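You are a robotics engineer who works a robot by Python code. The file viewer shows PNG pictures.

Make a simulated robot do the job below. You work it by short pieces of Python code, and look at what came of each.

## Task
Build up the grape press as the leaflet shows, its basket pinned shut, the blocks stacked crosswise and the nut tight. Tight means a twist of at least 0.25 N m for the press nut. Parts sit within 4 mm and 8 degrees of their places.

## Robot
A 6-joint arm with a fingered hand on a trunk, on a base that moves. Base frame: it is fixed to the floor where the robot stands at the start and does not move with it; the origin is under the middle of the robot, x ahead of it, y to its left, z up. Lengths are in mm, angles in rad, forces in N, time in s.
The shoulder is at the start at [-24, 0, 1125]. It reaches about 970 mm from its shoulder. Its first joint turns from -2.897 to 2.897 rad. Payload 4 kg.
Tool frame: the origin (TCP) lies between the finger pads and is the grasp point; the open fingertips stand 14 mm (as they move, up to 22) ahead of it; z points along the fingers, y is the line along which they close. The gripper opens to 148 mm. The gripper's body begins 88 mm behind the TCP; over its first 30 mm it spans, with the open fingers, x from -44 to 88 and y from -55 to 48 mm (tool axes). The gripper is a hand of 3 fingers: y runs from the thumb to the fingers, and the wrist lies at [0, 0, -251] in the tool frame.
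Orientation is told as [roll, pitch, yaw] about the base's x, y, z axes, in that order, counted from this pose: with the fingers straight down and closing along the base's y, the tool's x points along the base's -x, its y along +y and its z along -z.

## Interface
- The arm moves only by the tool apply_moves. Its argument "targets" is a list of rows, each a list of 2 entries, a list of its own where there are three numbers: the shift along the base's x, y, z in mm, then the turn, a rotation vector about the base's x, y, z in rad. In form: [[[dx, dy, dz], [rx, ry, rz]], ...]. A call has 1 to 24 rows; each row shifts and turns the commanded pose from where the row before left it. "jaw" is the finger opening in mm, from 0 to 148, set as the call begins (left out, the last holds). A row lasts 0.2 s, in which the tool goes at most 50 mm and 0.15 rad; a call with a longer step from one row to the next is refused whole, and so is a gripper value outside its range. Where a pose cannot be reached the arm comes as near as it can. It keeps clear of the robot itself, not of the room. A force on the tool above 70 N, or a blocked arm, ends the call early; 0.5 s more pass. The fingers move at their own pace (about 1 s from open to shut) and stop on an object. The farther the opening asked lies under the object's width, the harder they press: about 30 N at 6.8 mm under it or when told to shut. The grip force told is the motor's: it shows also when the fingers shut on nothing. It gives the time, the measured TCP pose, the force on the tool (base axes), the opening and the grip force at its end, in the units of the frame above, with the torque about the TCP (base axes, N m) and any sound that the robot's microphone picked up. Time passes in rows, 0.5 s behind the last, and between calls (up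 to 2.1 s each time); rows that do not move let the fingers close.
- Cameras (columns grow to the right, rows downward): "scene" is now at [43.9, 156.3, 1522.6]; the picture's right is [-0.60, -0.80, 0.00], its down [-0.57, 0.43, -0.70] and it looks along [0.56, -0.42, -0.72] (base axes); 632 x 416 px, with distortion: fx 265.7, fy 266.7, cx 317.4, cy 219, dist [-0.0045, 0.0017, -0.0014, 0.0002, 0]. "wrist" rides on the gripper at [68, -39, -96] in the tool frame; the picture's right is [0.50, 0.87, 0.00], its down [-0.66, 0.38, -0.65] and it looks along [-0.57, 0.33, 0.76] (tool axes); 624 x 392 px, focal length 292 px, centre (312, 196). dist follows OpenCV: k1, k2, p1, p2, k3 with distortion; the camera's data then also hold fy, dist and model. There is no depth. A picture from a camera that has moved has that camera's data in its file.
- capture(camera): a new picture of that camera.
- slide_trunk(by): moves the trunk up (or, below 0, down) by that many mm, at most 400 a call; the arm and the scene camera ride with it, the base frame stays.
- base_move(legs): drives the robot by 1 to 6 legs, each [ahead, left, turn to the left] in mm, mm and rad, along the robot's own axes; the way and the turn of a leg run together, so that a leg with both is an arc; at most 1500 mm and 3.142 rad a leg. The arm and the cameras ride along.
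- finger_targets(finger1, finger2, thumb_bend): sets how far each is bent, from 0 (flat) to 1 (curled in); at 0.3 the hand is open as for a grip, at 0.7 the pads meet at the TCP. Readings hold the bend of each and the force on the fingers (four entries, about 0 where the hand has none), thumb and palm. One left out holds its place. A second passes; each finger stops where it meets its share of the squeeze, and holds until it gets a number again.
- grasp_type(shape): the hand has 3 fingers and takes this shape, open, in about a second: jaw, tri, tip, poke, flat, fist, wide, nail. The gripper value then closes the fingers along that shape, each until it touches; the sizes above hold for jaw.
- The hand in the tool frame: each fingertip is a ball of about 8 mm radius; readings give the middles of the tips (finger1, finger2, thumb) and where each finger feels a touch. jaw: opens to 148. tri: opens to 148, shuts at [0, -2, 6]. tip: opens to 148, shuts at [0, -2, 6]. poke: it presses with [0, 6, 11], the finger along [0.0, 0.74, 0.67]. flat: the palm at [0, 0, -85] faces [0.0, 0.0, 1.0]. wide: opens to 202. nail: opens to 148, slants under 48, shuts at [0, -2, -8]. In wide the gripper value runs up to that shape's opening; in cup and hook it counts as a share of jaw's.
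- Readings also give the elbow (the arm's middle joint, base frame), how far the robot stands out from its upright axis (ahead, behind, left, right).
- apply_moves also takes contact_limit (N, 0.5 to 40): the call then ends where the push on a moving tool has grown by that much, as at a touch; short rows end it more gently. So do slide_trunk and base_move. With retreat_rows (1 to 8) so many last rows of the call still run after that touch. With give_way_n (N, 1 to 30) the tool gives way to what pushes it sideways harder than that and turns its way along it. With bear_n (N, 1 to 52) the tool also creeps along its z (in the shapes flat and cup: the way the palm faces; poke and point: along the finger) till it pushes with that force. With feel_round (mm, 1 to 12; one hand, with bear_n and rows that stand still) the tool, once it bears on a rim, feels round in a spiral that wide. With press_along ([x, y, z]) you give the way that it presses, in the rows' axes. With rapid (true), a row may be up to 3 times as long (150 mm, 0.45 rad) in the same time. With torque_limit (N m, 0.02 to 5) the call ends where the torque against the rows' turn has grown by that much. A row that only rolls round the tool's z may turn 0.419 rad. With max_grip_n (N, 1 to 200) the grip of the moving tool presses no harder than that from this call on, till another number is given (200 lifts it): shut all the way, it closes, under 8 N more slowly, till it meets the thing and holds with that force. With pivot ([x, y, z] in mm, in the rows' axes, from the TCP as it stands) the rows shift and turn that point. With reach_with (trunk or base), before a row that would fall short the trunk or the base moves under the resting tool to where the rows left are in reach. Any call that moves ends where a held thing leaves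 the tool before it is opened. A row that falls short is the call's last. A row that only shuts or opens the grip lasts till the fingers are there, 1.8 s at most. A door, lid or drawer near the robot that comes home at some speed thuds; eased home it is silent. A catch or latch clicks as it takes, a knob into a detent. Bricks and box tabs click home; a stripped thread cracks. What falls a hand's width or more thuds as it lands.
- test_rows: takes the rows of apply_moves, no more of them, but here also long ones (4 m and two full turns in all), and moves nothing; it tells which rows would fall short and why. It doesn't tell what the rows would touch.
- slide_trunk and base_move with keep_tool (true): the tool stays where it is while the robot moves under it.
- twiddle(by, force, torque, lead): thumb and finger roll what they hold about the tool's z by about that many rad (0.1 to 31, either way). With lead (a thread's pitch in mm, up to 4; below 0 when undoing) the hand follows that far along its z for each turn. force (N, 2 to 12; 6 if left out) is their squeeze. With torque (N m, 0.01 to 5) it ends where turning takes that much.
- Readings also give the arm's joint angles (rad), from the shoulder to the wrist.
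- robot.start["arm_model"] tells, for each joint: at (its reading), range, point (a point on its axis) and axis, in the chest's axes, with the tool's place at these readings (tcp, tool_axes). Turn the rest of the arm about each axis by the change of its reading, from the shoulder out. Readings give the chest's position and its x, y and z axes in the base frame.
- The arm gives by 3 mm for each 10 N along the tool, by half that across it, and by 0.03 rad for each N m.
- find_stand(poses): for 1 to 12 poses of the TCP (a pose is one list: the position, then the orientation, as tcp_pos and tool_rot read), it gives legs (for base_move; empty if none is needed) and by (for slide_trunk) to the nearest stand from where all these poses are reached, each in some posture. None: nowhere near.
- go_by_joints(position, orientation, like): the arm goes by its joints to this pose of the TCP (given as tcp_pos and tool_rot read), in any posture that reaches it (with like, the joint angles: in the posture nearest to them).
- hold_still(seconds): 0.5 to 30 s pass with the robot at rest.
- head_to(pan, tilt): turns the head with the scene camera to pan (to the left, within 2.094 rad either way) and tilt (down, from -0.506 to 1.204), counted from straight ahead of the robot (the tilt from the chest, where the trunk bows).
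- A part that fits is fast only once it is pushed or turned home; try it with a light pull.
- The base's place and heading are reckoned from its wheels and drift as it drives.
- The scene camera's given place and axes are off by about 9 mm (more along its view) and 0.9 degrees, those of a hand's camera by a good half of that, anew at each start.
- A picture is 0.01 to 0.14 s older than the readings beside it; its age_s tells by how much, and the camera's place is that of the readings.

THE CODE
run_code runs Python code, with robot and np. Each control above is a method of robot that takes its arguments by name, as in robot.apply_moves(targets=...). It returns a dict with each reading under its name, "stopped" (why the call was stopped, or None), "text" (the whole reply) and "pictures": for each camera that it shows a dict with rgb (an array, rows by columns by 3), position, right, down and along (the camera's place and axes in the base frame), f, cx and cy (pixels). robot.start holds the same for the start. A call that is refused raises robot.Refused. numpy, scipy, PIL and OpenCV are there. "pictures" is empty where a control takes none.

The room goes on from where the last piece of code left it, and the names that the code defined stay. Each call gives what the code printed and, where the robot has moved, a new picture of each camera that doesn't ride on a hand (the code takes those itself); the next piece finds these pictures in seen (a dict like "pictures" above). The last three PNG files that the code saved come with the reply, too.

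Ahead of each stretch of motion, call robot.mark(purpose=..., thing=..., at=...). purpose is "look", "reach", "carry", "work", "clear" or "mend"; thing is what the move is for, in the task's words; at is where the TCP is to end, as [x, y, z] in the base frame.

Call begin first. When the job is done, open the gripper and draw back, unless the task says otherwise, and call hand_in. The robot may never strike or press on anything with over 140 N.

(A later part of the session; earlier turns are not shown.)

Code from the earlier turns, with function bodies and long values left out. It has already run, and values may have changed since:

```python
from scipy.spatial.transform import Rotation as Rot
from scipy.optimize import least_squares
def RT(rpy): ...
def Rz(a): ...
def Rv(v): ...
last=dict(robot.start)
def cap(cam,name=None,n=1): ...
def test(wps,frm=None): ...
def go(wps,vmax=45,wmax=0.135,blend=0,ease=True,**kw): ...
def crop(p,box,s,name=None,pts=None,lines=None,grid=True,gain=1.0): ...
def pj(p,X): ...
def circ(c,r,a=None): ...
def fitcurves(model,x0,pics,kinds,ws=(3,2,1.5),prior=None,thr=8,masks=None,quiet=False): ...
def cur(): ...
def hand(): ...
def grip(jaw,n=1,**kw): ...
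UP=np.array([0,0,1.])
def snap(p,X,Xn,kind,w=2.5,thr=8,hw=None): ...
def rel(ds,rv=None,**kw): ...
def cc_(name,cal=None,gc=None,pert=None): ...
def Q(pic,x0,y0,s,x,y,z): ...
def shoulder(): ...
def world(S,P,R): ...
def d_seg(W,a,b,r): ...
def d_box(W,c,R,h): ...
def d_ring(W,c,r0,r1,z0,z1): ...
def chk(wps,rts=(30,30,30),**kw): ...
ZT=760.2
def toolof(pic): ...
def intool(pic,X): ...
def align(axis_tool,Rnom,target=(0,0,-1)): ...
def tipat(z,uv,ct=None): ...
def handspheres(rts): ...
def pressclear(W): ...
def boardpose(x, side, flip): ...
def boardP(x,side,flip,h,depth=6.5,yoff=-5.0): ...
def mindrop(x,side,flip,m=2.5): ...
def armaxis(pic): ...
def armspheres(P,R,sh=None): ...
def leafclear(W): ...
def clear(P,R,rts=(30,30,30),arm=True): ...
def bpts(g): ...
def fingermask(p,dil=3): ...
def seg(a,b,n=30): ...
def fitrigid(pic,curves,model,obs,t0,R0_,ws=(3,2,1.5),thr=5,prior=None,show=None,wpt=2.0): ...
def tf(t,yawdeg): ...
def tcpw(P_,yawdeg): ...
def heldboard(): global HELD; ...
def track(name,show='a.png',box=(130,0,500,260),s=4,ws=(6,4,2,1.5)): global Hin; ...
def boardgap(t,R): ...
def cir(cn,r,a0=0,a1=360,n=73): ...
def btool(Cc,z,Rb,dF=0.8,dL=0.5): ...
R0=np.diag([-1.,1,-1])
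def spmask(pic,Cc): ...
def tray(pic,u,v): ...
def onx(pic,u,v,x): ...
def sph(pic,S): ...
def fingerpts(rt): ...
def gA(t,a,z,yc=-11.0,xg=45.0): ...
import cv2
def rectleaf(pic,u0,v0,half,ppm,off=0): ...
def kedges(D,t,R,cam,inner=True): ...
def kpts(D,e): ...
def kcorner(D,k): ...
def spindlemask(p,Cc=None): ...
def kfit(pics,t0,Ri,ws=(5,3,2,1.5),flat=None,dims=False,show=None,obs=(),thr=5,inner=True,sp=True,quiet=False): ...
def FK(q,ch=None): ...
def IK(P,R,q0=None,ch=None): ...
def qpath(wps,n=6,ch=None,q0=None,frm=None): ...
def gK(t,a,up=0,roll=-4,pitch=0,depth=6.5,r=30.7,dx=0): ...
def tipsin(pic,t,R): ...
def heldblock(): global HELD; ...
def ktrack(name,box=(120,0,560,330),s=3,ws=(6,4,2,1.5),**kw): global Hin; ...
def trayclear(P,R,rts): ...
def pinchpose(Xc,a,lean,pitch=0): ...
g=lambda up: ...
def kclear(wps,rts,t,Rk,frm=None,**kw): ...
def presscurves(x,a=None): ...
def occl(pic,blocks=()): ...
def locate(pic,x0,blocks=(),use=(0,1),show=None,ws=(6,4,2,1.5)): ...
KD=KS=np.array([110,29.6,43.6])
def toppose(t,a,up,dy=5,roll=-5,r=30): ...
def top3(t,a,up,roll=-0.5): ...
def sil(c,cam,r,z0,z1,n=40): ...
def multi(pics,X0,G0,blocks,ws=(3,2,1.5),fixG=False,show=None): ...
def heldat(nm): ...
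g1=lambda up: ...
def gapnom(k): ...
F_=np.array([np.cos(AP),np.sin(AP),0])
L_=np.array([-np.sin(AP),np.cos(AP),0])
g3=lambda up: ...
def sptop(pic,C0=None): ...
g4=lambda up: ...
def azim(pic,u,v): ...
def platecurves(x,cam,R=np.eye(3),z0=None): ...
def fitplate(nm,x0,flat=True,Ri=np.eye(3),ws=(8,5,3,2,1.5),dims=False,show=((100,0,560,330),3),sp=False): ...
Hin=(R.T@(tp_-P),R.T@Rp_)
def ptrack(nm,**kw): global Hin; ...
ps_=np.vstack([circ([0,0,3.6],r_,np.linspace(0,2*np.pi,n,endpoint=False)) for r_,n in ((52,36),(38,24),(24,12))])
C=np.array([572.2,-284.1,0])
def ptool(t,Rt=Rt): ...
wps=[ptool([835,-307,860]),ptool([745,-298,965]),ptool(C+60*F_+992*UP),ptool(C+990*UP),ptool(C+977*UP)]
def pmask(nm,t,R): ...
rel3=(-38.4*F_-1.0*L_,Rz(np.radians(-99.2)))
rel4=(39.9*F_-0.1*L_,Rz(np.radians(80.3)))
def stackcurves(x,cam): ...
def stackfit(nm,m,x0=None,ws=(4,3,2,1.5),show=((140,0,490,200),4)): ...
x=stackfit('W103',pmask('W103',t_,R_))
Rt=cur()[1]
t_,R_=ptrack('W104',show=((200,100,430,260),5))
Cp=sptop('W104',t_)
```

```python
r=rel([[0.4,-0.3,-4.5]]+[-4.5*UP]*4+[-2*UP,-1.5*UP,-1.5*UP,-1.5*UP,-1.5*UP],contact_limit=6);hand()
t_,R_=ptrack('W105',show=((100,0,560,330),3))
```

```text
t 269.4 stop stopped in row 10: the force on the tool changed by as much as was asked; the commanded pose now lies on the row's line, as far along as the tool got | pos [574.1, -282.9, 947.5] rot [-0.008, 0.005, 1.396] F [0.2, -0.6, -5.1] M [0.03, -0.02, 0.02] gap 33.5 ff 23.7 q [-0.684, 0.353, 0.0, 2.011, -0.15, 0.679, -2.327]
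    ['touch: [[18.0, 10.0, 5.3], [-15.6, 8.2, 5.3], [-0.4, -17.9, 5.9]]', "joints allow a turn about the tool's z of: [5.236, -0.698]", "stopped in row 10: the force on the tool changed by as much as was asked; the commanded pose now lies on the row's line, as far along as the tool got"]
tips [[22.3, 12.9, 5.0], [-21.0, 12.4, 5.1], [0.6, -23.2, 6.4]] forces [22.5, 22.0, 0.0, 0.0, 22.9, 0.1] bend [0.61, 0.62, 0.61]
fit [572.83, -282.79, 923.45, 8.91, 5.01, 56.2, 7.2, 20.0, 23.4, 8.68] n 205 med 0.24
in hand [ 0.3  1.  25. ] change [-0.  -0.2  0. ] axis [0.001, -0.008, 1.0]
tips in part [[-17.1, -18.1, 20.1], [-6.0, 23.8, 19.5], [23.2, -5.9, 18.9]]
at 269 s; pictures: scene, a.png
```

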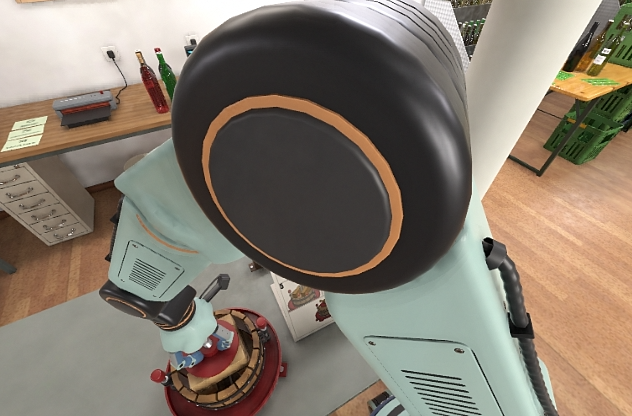

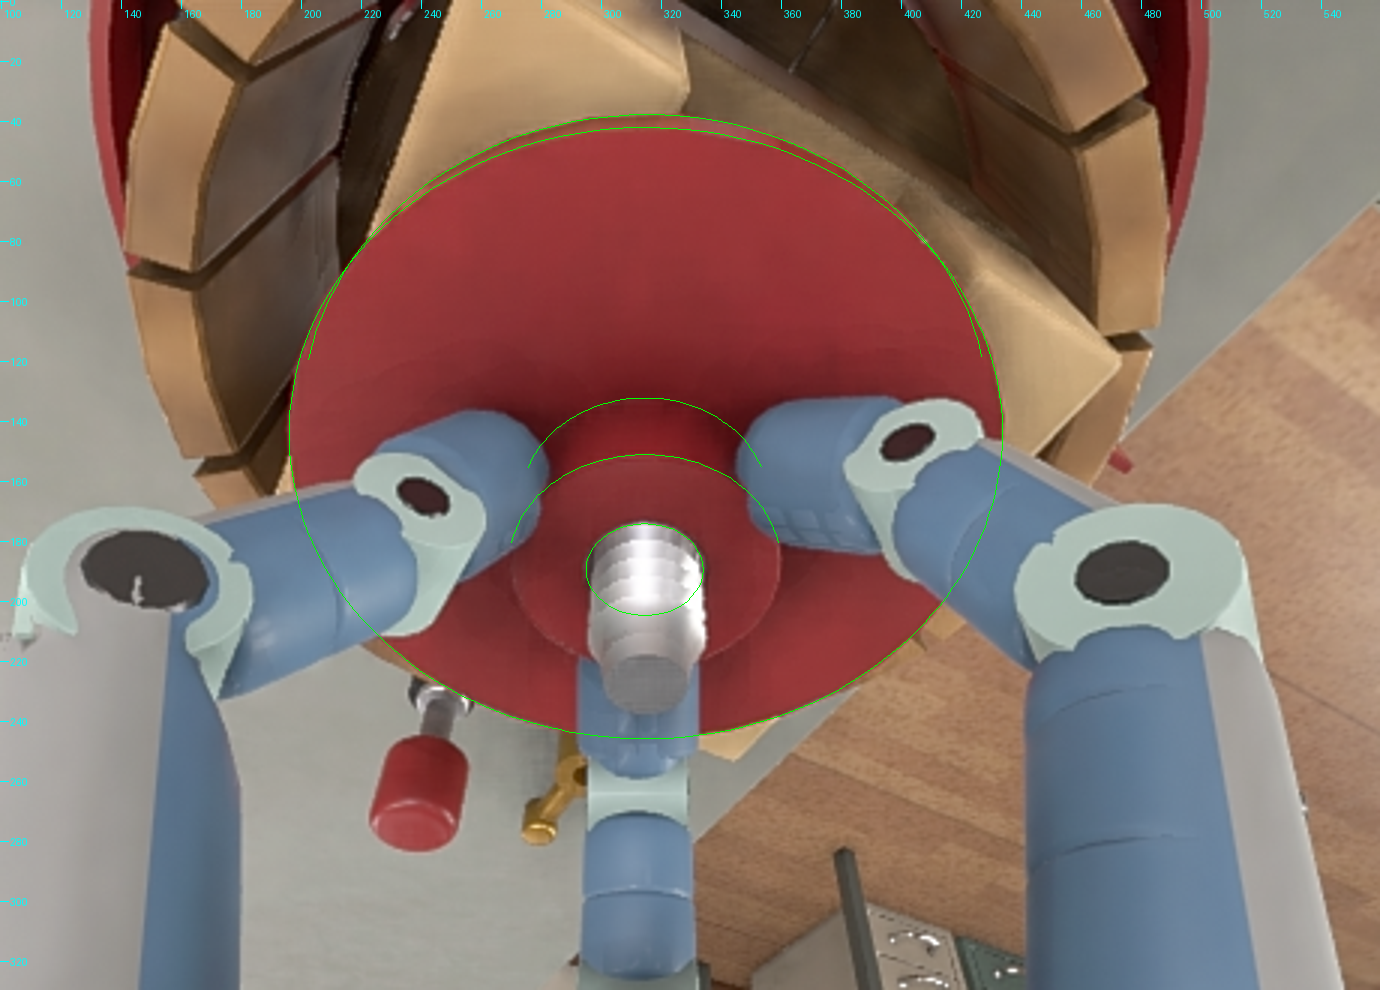

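```python
def nutcurves(t,R,D,cam):
    rh,hh,r0,rb,zb,dk,rk,zk=D;cam=R.T@(np.array(cam)-t);a=np.arctan2(cam[1],cam[0]);A_=np.linspace;full=A_(0,2*np.pi,60)
    near=a+A_(-1.3,1.3,30);cs=[circ([0,0,hh],rh,full),circ([0,0,hh],r0,full),circ([0,0,0],rh,near)]+sil(np.zeros(3),cam,rh,2,hh-12,8)
    d=np.array([cam[1],cam[2]-zb]);d/=np.linalg.norm(d);n=np.array([-d[1],d[0]])
    for s in(-1,1):
        for e in(-1,1): cs.append(np.c_[s*A_(rh+5,dk-rk-4,10),np.full(10,e*rb*n[0]),np.full(10,zb+e*rb*n[1])])
        k=np.array([s*dk,0,0]);ak=np.arctan2(cam[1],cam[0]-s*dk)
        cs+=[circ(k+zk*UP,rk-0.6,ak+np.pi+A_(-1.3,1.3,20))]+sil(k,cam,rk,zk-11,zk-3,6)
    return [c@R.T+t for c in cs]
ND=np.array([17,26,8,5,20,53,9,28.])
def fitnut(nms,t0,Ri,flat=True,dims=False,ws=(4,3,2,1.5),show=None,extra=None):
    nms=[nms] if isinstance(nms,str) else nms;cs=[cc_(n) for n in nms];x=np.r_[t0,0,0,0,ND]
    ms=[fingermask(c,2) if 'dist' not in c else np.zeros(c['rgb'].shape[:2],bool) for c in cs]
    if extra is not None: ms=[m|extra for m in ms]
    for w_ in ws:
        D=[]
        for i,c in enumerate(cs):
            for j,cv in enumerate(nutcurves(x[:3],Rv(x[3:6]/1000)@Ri,x[6:],c['position'])):
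                o=snap(c,cv,None,'e',w_,6)
                if len(o): o=o[~ms[i][o[:,2].round().astype(int).clip(0,391),o[:,1].round().astype(int).clip(0,623)]]
                if len(o): D.append((i,j,o))
        def f(x):
            R=Rv(x[3:6]/1000)@Ri;K=[nutcurves(x[:3],R,x[6:],c['position']) for c in cs]
            r=np.concatenate([((pj(cs[i],K[i][j][o[:,0].astype(int)])-o[:,1:3])*o[:,3:5]).sum(1) for i,j,o in D]);r=np.sign(r)*0.5*np.sqrt(np.log1p((r/0.5)**2))
            return np.r_[r,(x[6:]-ND)*(0.15 if dims else 30),((x[2]-ZT)*(2 if dims else .5),R[0,2]*1000,R[1,2]*1000) if flat else ()]
        s=least_squares(f,x);x=s.x
    R=Rv(x[3:6]/1000)@Ri;print('nut',x[:3].round(2).tolist(),np.degrees(Rot.from_matrix(R).as_euler('xyz')).round(2).tolist(),x[6:].round(1) if dims else '','n',len(s.fun),'med %.2f'%np.median(abs(s.fun)))
    if show: crop(cs[0],show[0],show[1],show[2] if len(show)>2 else 'a.png',lines=[pj(cs[0],k) for k in nutcurves(x[:3],R,x[6:],cs[0]['position'])],gain=1.2)
    return x[:3],R,x[6:]
h=Q('W81',0,10,4,352,231,786);a1=Q('W81',0,10,4,98,97,788);a2=Q('W81',0,10,4,568,360,788);print(h,a1,a2);an=np.arctan2(*(a1-a2)[1::-1])
tn,Rn,nd=fitnut('W81',np.r_[h[:2],ZT],Rz(an),dims=True,show=((0,10,170,120),7))
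fitnut('W77',tn,Rn,dims=True,show=((535,30,624,125),8,'b.png'))
```

```text
[509. -37. 786.] [519.3  14.2 788. ] [497.7 -87.3 788. ]
nut [508.74, -36.92, 760.2] [0.0, 0.0, 77.69] [16.9 25.8  8.3  3.3 20.9 51.8  8.7 28.6] n 265 med 0.10
nut [509.53, -36.47, 760.2] [-0.0, -0.0, 77.34] [16.9 25.9  8.3  4.4 28.9 51.1  8.2 28.5] n 241 med 0.13
at 269 s; pictures: a.png, b.png
```

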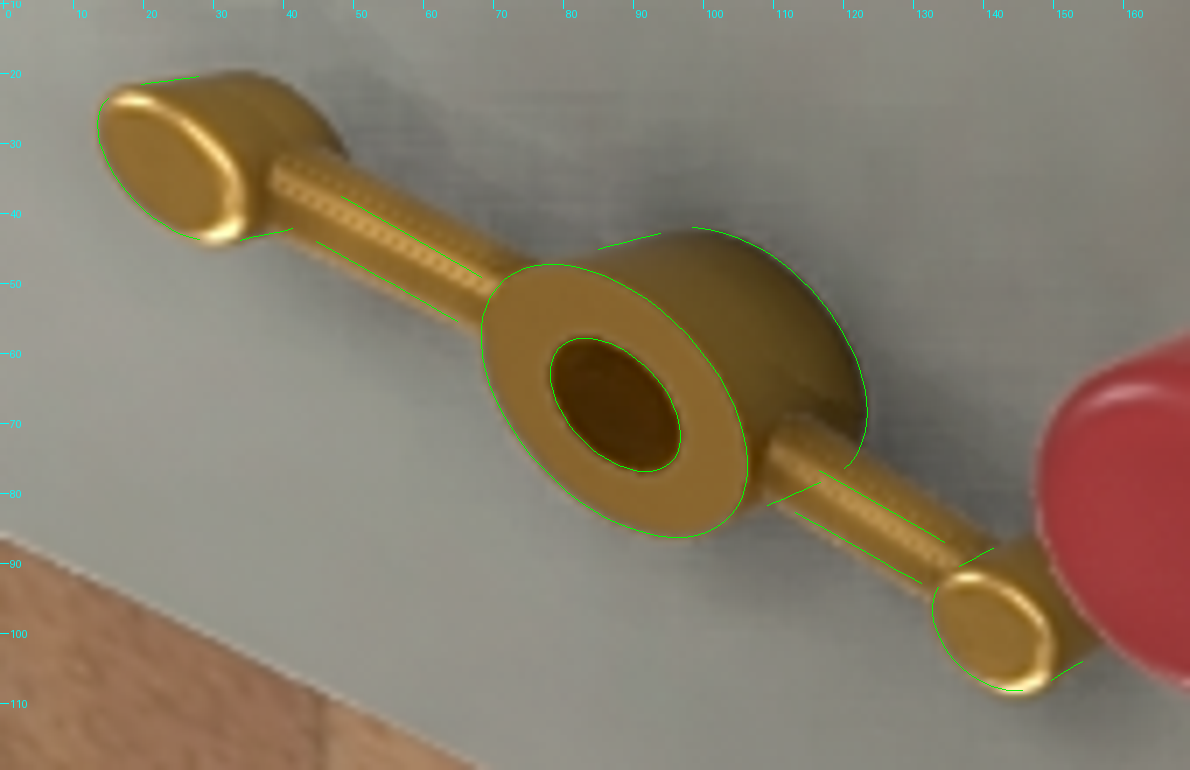

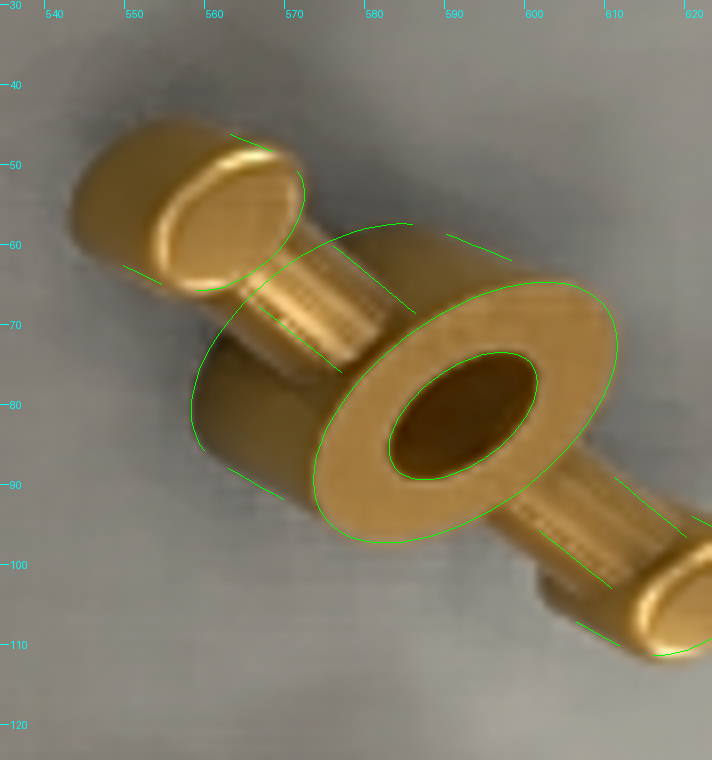

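```python
p=cap('wrist','W106',3); s=cap('scene','S34',3)
from PIL import Image
Image.fromarray(np.asarray(p['rgb']).astype(np.uint8)).resize((1248,784),Image.LANCZOS).save('w.png')
Image.fromarray(np.asarray(s['rgb']).astype(np.uint8)).resize((1264,832),Image.LANCZOS).save('s.png')
print(p.keys())
```

```text
dict_keys(['position', 'right', 'down', 'along', 'f', 'cx', 'cy', 'age_s', 'rgb', 'tcp', 'state'])
at 269 s; pictures: w.png, s.png
```

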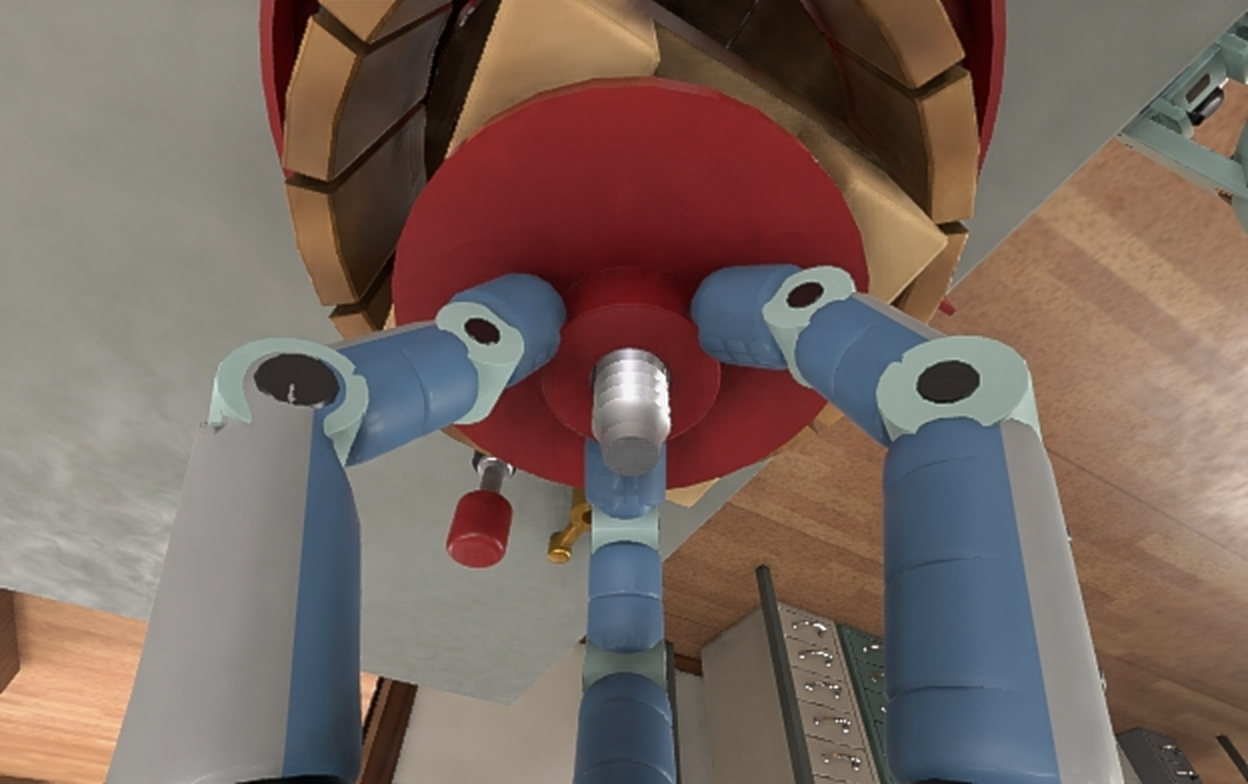

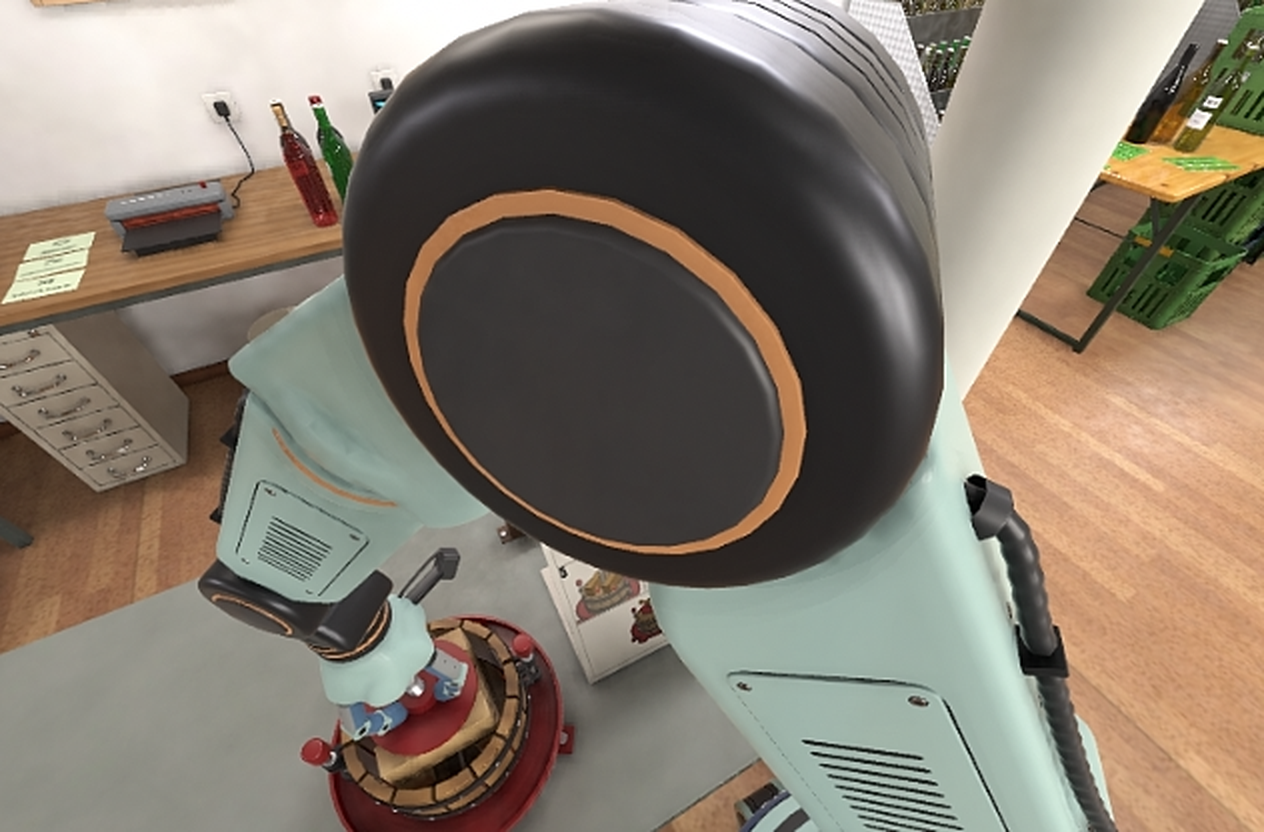

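```python
HELD=None
P,R=cur()
robot.mark(purpose='clear',thing='press plate',at=[float(P[0]-3),float(P[1]+8),float(P[2]+52)])
r=rel([[0,0,0],[0,0,0],[0,0,4],[0,0,12],[0,1,18],[-1,3,13],[-2,4,5]],jaw=62)
hand()
p=cap('wrist','W107',3)
Image.fromarray(p['rgb']).resize((1248,784),Image.LANCZOS).save('w.png')
```

```text
t 272.0 stop None | pos [569.9, -274.4, 1000.5] rot [-0.01, 0.005, 1.394] F [-0.5, 0.0, -0.7] M [-0.01, 0.01, 0.02] gap 61.6 ff 0.0 q [-0.714, 0.264, 0.0, 1.967, -0.134, 0.812, -2.321]
    ["joints allow a turn about the tool's z of: [5.236, -0.698]"]
tips [[33.8, 20.8, 5.5], [-32.7, 20.0, 5.7], [0.5, -38.8, 6.6]] forces [0.0, 0.0, 0.0, 0.1, 0.0, 0.0] bend [0.53, 0.53, 0.54]
at 272 s; pictures: scene, w.png
```

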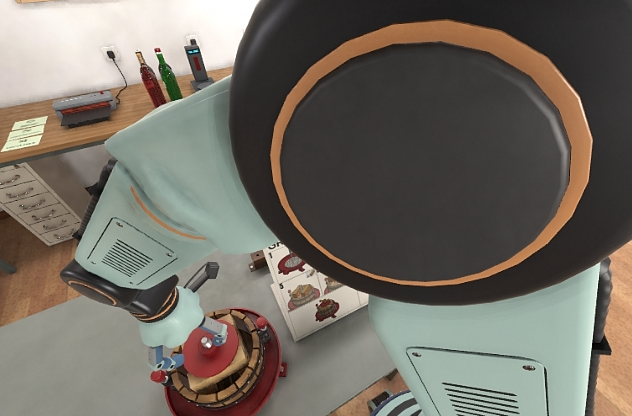

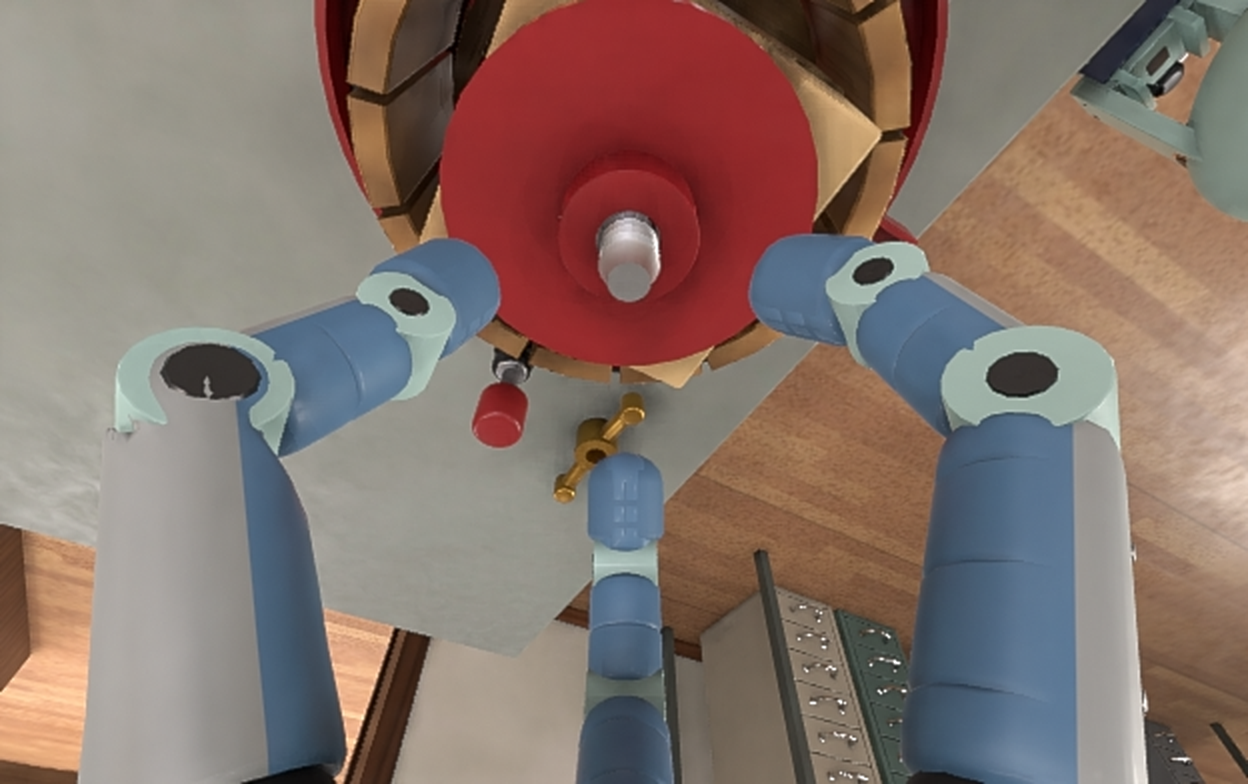

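```python
ND=np.array([16.9,25.8,8.3,5,19.5,51.8,8.7,28.6])
Rn0=Rz(np.radians(77.6))
t1,R1,_=fitnut('W107',[510,-36.7,ZT],Rn0,show=((260,185,340,265),10))
print(sptop('W107'))
yaw=np.radians(78)
wps=[([525,-130,985],RT([0,0,yaw])),([510,-37,890],RT([0,0,yaw])),([510,-37,822],RT([0,0,yaw]))]
print(test(wps))
chk(wps,rts=(39,39,39),blend=40)
```

```text
nut [509.34, -35.21, 760.28] [0.0, -0.0, 78.01]  n 206 med 0.20
fit [572.09, -284.71, 7.2] n 82 med 0.58
[ 572.1 -284.7    0. ]
every row is in reach
{'leaf': 148, 'spindle': 29, 'basket': 58, 'pins': 49, 'table': 47, 'reach': 465} max reach 567
at 272 s; pictures: scene, a.png
```

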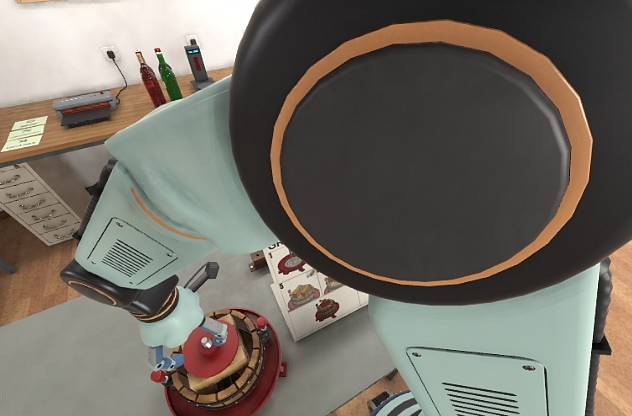

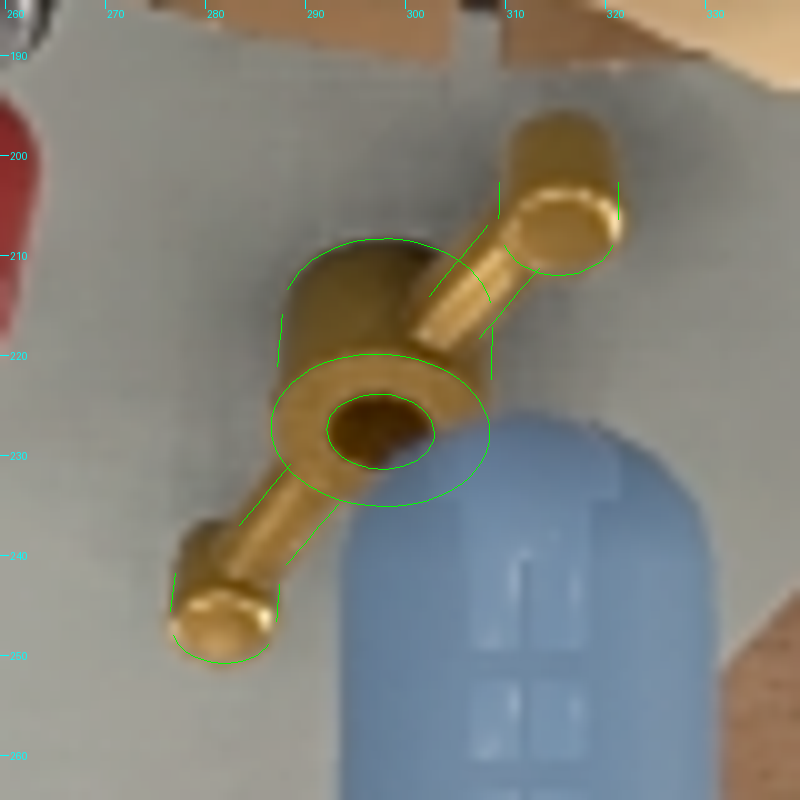

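```python
yaw=np.radians(78)
wps=[([525,-130,985],RT([0,0,yaw])),([509.6,-36,890],RT([0,0,yaw])),([509.6,-36,816],RT([0,0,yaw]))]
robot.mark(purpose='reach',thing='press nut',at=[509.6,-36,780])
r=go(wps,blend=40)
p=cap('wrist','W108',3)
Image.fromarray(p['rgb']).resize((1248,784),Image.LANCZOS).save('w.png')
t1,R1,D1=fitnut('W108',[509.5,-36,ZT],Rz(yaw),show=((200,30,430,260),4))
tipsin('W108',t1,R1)
```

```text
t 274.5 stop None | pos [511.4, -35.3, 814.9] rot [0.005, -0.001, 1.363] F [0.2, 0.1, -0.8] M [0.02, -0.02, -0.02] gap 61.6 ff 0.0 q [-1.1, 0.88, 0.0, 1.541, -0.183, 0.668, -1.85]
    ["joints allow a turn about the tool's z of: [4.887, -1.047]"]
nut [510.13, -37.1, 760.6] [0.0, -0.01, 77.98]  n 231 med 0.18
tips in part [[-33.1, 20.2, 49.0], [34.4, 20.2, 47.8], [0.3, -39.3, 47.7]]
at 275 s; pictures: scene, w.png, a.png
```

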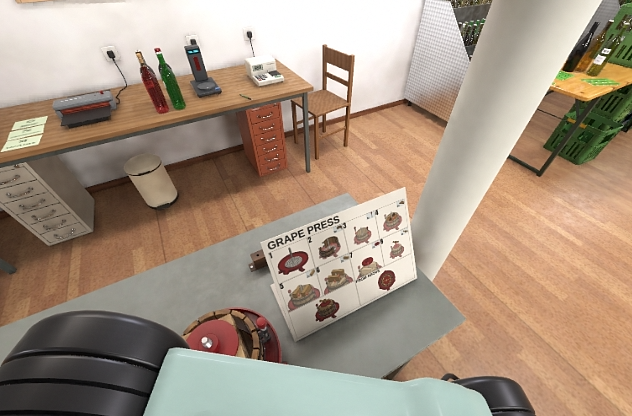

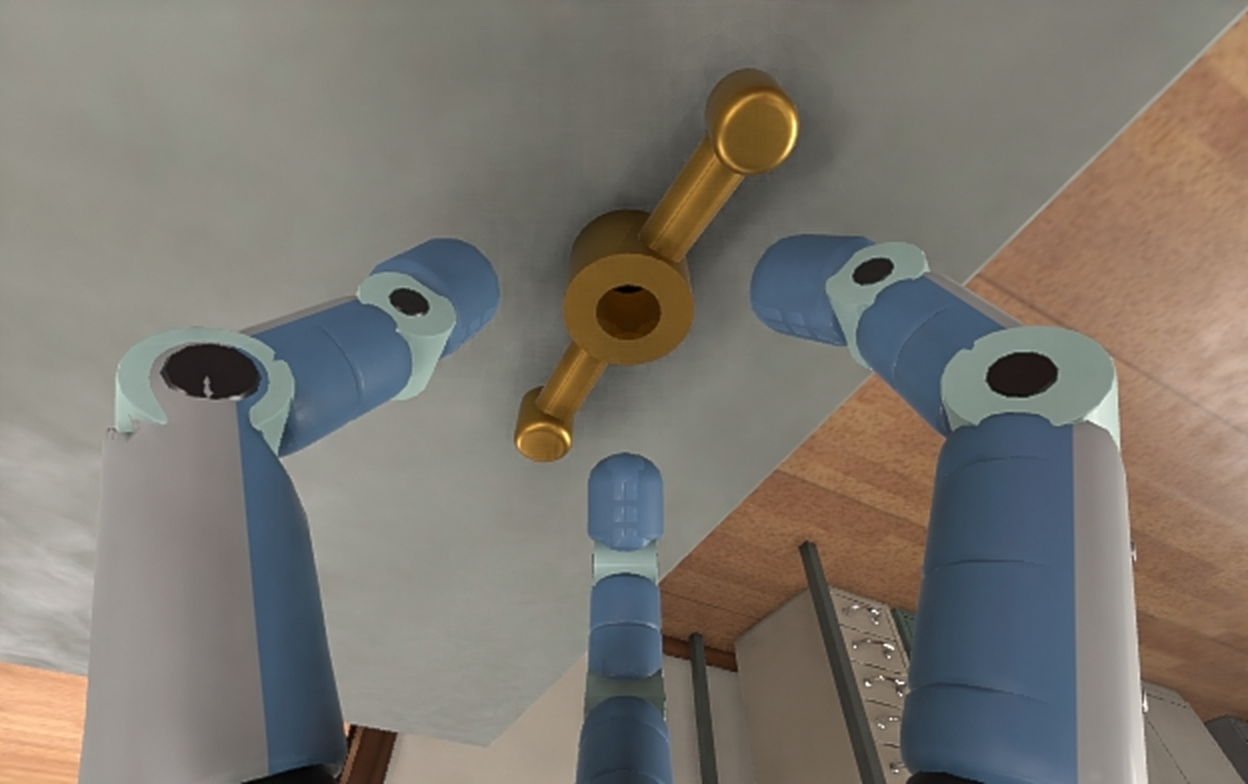

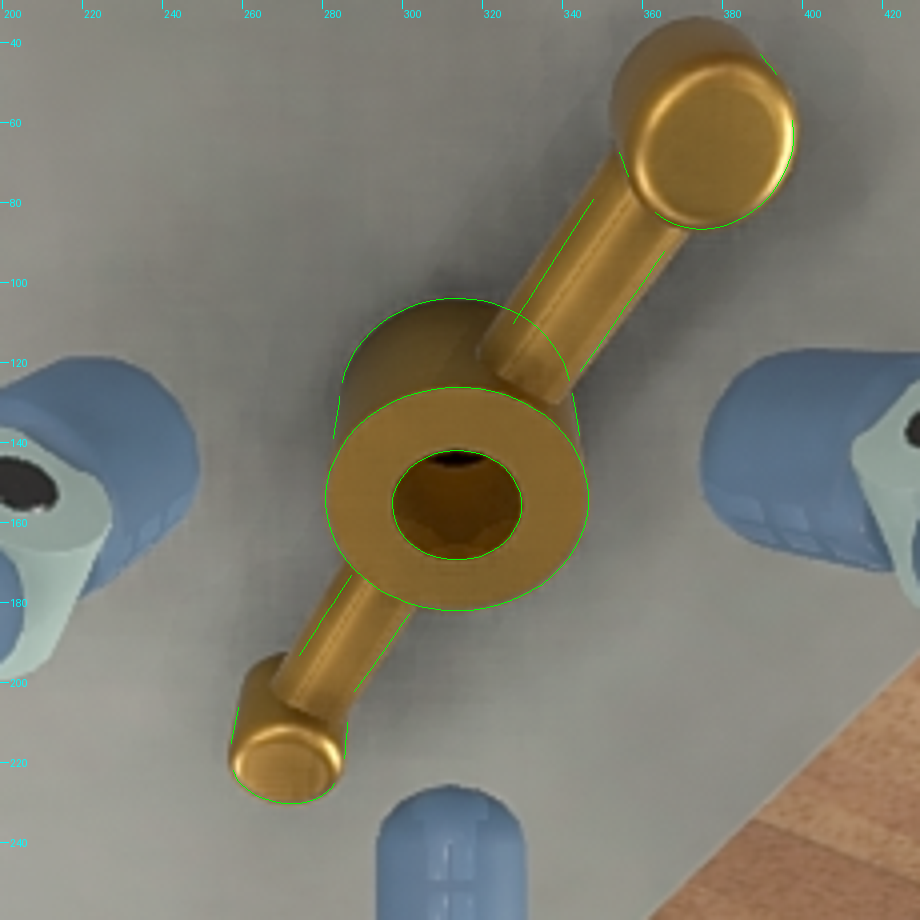

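```python
ND=np.array([16.9,25.8,8.3,6,19.3,51.8,8.7,28.6])
r=rel([[0.1,-0.3,-14],[0.1,-0.2,-12],[0,-0.1,-6],[0,0,-2]])
p=cap('wrist','W109',2)
t2,R2,_=fitnut('W109',t1,R1,show=((190,20,450,300),3))
tipsin('W109',t2,R2)
P_,Rt_=toolof('W109')
tp=np.array([R2.T@(P_+Rt_@np.array(q)-t2) for q in last['fingertips']])
ok=np.linalg.norm(tp.mean(0)[:2])<2.5 and 11.5<tp[:,2].mean()<17 and abs(last['contact_force'][2])<3
print(ok,tp.mean(0))
if ok:
    r=grip(18,1,max_grip_n=24); print(last.get('touch'))
    p=cap('wrist','W110',3)
    Image.fromarray(p['rgb']).resize((1248,784),Image.LANCZOS).save('w.png')
    t3,R3,_=fitnut('W110',t2,R2,flat=False,show=((190,20,450,300),3,'b.png'))
    tipsin('W110',t3,R3)
```

```text
t 275.6 stop None | pos [510.9, -34.8, 780.9] rot [0.005, -0.002, 1.363] F [0.2, 0.6, 0.3] M [0.02, -0.02, 0.0] gap 61.6 ff 0.0 q [-1.093, 0.948, 0.0, 1.524, -0.194, 0.62, -1.845]
    ["joints allow a turn about the tool's z of: [4.712, -1.047]"]
nut [509.34, -36.93, 760.43] [0.0, -0.02, 78.01]  n 220 med 0.19
tips in part [[-33.5, 19.8, 15.3], [34.0, 19.7, 14.1], [-0.1, -39.7, 14.0]]
True [ 0.1 -0.1 14.4]
t 277.7 stop None | pos [510.9, -34.6, 781.2] rot [0.005, -0.002, 1.363] F [0.1, -0.6, -0.6] M [0.01, 0.02, -0.02] gap 30.7 ff 23.9 q [-1.093, 0.946, 0.0, 1.524, -0.194, 0.62, -1.843]
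    ['mean force: [0.11, 0.03, 0.0]', 'touch: [[15.7, 8.5, 4.8], [-15.1, 9.8, 3.3], [-0.7, -17.3, 4.6]]', "joints allow a turn about the tool's z of: [4.712, -1.047]"]
tips [[18.7, 11.9, 5.2], [-17.6, 12.2, 4.9], [-0.2, -21.3, 4.7]] forces [19.2, 19.2, 0.0, 0.1, 24.6, 0.0] bend [0.63, 0.63, 0.62]
[[15.7, 8.5, 4.8], [-15.1, 9.8, 3.3], [-0.7, -17.3, 4.6]]
nut [510.56, -36.57, 761.63] [0.37, -0.65, 77.9]  n 217 med 0.18
tips in part [[-18.7, 12.1, 14.8], [17.6, 12.5, 14.7], [0.3, -21.0, 15.2]]
at 278 s; pictures: scene, a.png, w.png, b.png
```

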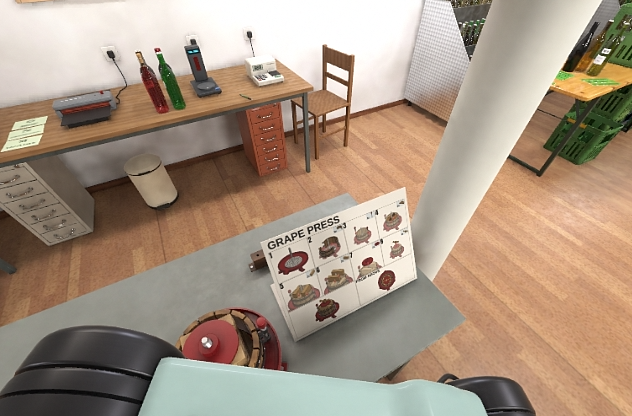

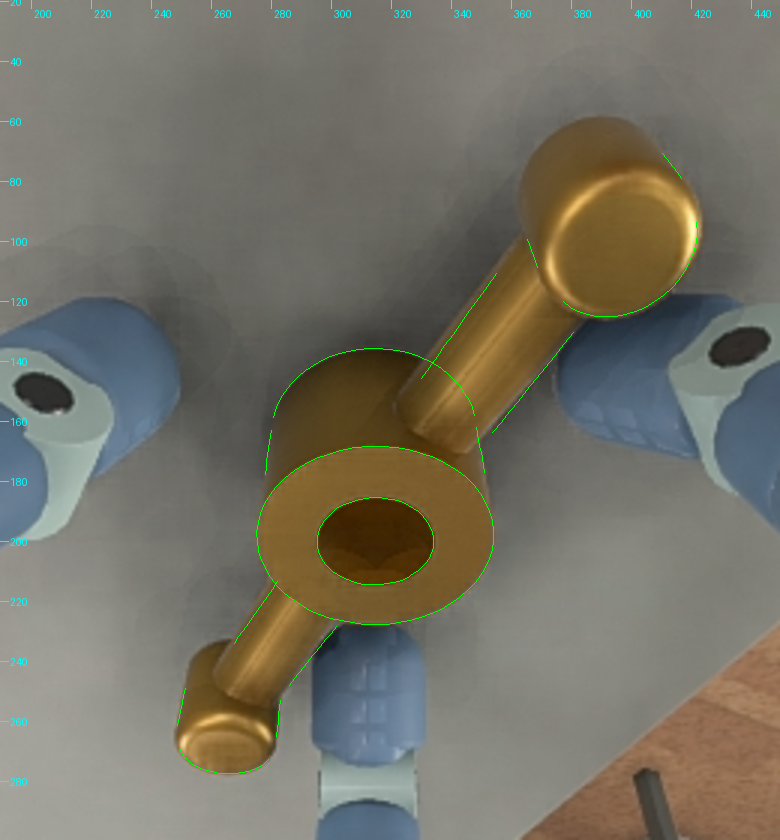

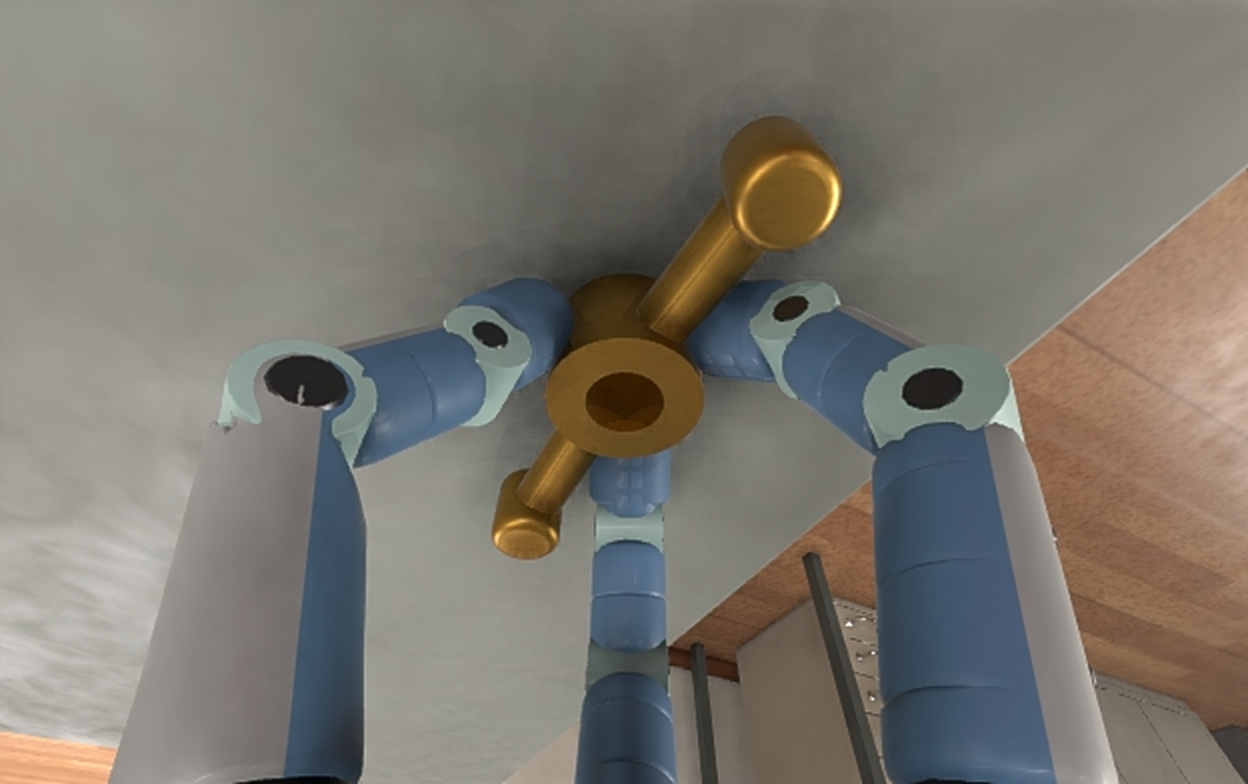

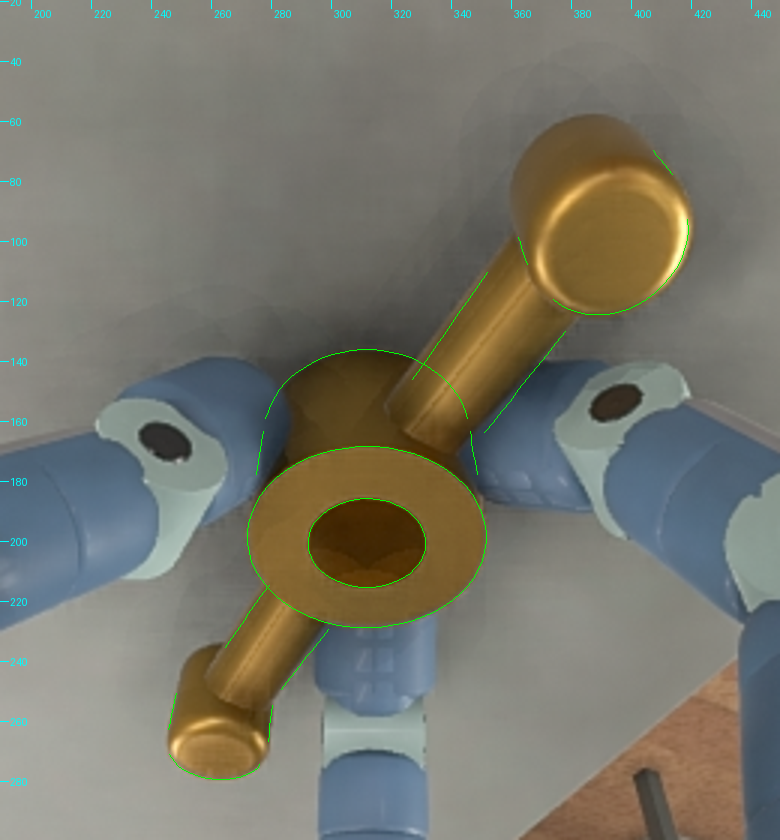

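```python
def nuttool(nm,t,R):
    P_,Rt_=toolof(nm);return (Rt_.T@(t-P_),Rt_.T@R)
HN=nuttool('W110',t3,R3);print(HN[0],np.degrees(Rot.from_matrix(HN[1]@R0).as_rotvec()))
robot.mark(purpose='carry',thing='press nut',at=[572.2,-284.1,978])
r=rel([[0,0,5],[0,0,12],[0,0,10]]);hand()
p=cap('wrist','W111',3)
def ntrack(nm,H,show=None,ws=(3,2,1.5)):
    P_,Rt_=toolof(nm);t,R,_=fitnut(nm,P_+Rt_@H[0],Rt_@H[1],flat=False,show=show,ws=ws);H2=nuttool(nm,t,R)
    print('nut in tool',H2[0].round(2),np.degrees(Rot.from_matrix(H2[1]@R0).as_rotvec()).round(2));return t,R,H2
t4,R4,HN2=ntrack('W111',HN,show=((190,20,450,300),3))
```

```text
[-0.1 -0.2 19.8] [-0.1 -0.5  0.2]
t 279.4 stop None | pos [512.3, -35.4, 808.4] rot [0.005, -0.002, 1.363] F [-0.6, 0.4, -2.7] M [0.03, 0.0, 0.0] gap 31.6 ff 24.3 q [-1.098, 0.892, 0.0, 1.543, -0.185, 0.654, -1.85]
    ['touch: [[15.1, 8.3, 4.1], [-16.2, 7.2, 4.4], [-0.1, -17.7, 5.9]]', "joints allow a turn about the tool's z of: [4.887, -1.047]"]
tips [[18.4, 11.0, 3.4], [-19.2, 10.7, 4.0], [0.0, -22.1, 5.9]] forces [19.3, 19.1, 0.1, 0.0, 26.3, 0.0] bend [0.64, 0.63, 0.62]
nut [510.85, -36.8, 788.0] [1.63, 0.18, 78.07]  n 207 med 0.13
nut in tool [ 0.  -0.8 19.7] [-1.3  0.3  0.1]
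at 279 s; pictures: scene, a.png
```

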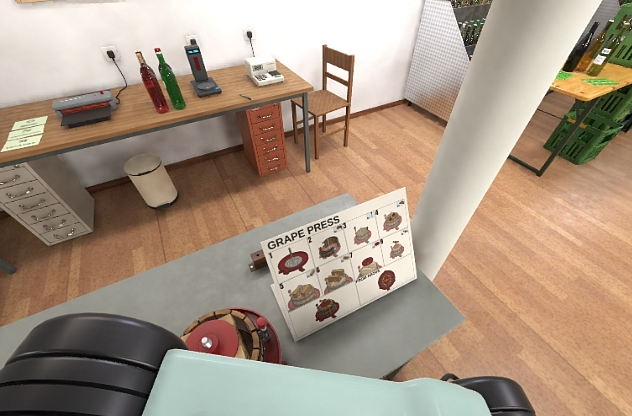

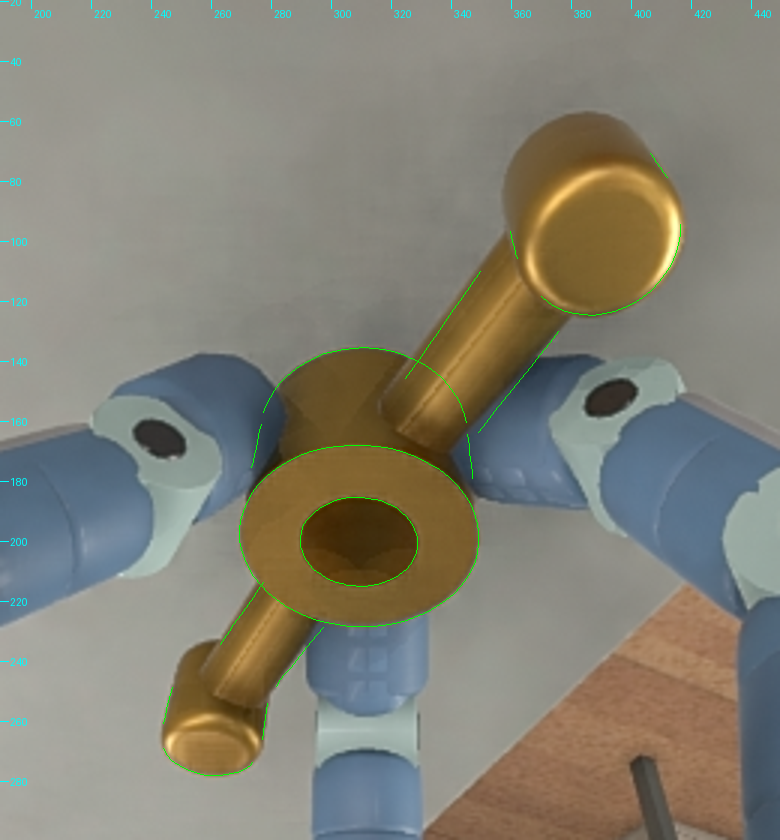

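```python
HELD=np.array([[0,0,z,17] for z in (3,8)]+[[x,0,0.5,6] for x in range(-45,46,10)]+[[s*52,0,1,11] for s in(-1,1)],float)
y1=np.radians(106)
Rg=RT([0,0,y1])
Pg=C[:3]*[1,1,0]+[0,0,981]-Rg@HN2[0]
wps=[([514,-50,960],RT([0,0,np.radians(86)])),([540,-160,1010],RT([0,0,np.radians(95)])),([Pg[0],Pg[1],1012],Rg),(Pg,Rg)]
print(Pg,test(wps));chk(wps,rts=(22,22,22),blend=15)
print(np.round(qpath(wps)[-1],2) if qpath(wps) is not None else None)
r=go(wps,vmax=40,blend=15);hand()
p=cap('wrist','W112',3)
Image.fromarray(p['rgb']).resize((1248,784),Image.LANCZOS).save('w.png')
t5,R5,HN3=ntrack('W112',HN2,show=((190,20,450,300),3))
```

```text
[ 571.4 -284.3 1000.7] every row is in reach
{'leaf': 134, 'spindle': 5, 'basket': 57, 'pins': 47, 'table': 37, 'reach': 460} max reach 566
Traceback (most recent call last):
  File "code191", line 7, in <module>
    print(np.round(qpath(wps)[-1],2) if qpath(wps) is not None else None)
                                        ~~~~~^^^^^
  File "code116", line 18, in qpath
    print(P.round(),np.round(q,2).tolist(),round(e,1));P0,Ra=P,R
          ^^^^^^^
AttributeError: 'list' object has no attribute 'round'. Did you mean: 'count'?
at 279 s; pictures: scene
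```

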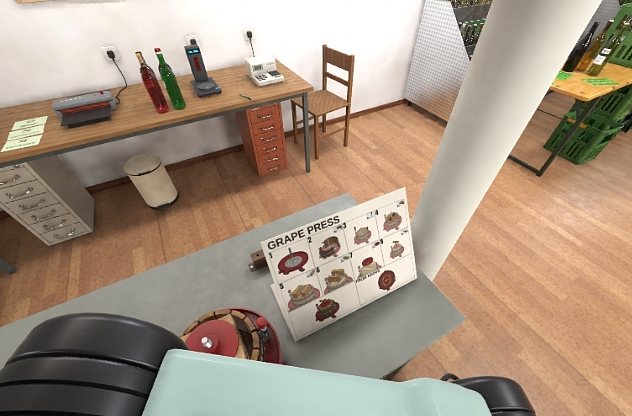

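```python
wps=[(np.array(a,float),b) for a,b in wps]
qpath(wps)
r=go(wps,vmax=40,blend=15);hand()
p=cap('wrist','W112',3)
Image.fromarray(p['rgb']).resize((1248,784),Image.LANCZOS).save('w.png')
t5,R5,HN3=ntrack('W112',HN2,show=((190,20,450,300),3))
```

```text
[514. -50. 960.] [-1.11, 0.61, 0.0, 1.57, -0.15, 0.91, -2.03] 0.0
[ 540. -160. 1010.] [-0.95, 0.37, 0.0, 1.8, -0.14, 0.9, -2.36] 0.0
[ 571. -284. 1012.] [-0.69, 0.23, 0.0, 1.97, -0.11, 0.84, -2.82] 0.0
[ 571. -284. 1001.] [-0.69, 0.25, 0.0, 1.98, -0.12, 0.81, -2.82] 0.0
t 282.4 stop None | pos [571.7, -284.4, 1000.3] rot [-0.003, 0.005, 1.852] F [0.1, -0.2, -2.9] M [-0.02, 0.0, -0.02] gap 31.0 ff 23.8 q [-0.689, 0.253, 0.0, 1.976, -0.122, 0.81, -2.812]
    ['touch: [[14.7, 6.3, 3.9], [-15.9, 7.1, 5.1], [-1.0, -17.6, 5.9]]', "joints allow a turn about the tool's z of: [5.76, -0.175]"]
tips [[17.5, 9.7, 4.0], [-19.4, 10.3, 4.9], [0.0, -22.1, 5.9]] forces [17.4, 21.0, 0.1, 0.1, 27.5, 0.0] bend [0.64, 0.63, 0.62]
nut [572.77, -286.2, 982.18] [1.38, 1.0, 107.49]  n 198 med 0.16
nut in tool [-0.1 -1.4 19.6] [-1.4  0.8 -1.4]
at 282 s; pictures: scene, w.png, a.png
```

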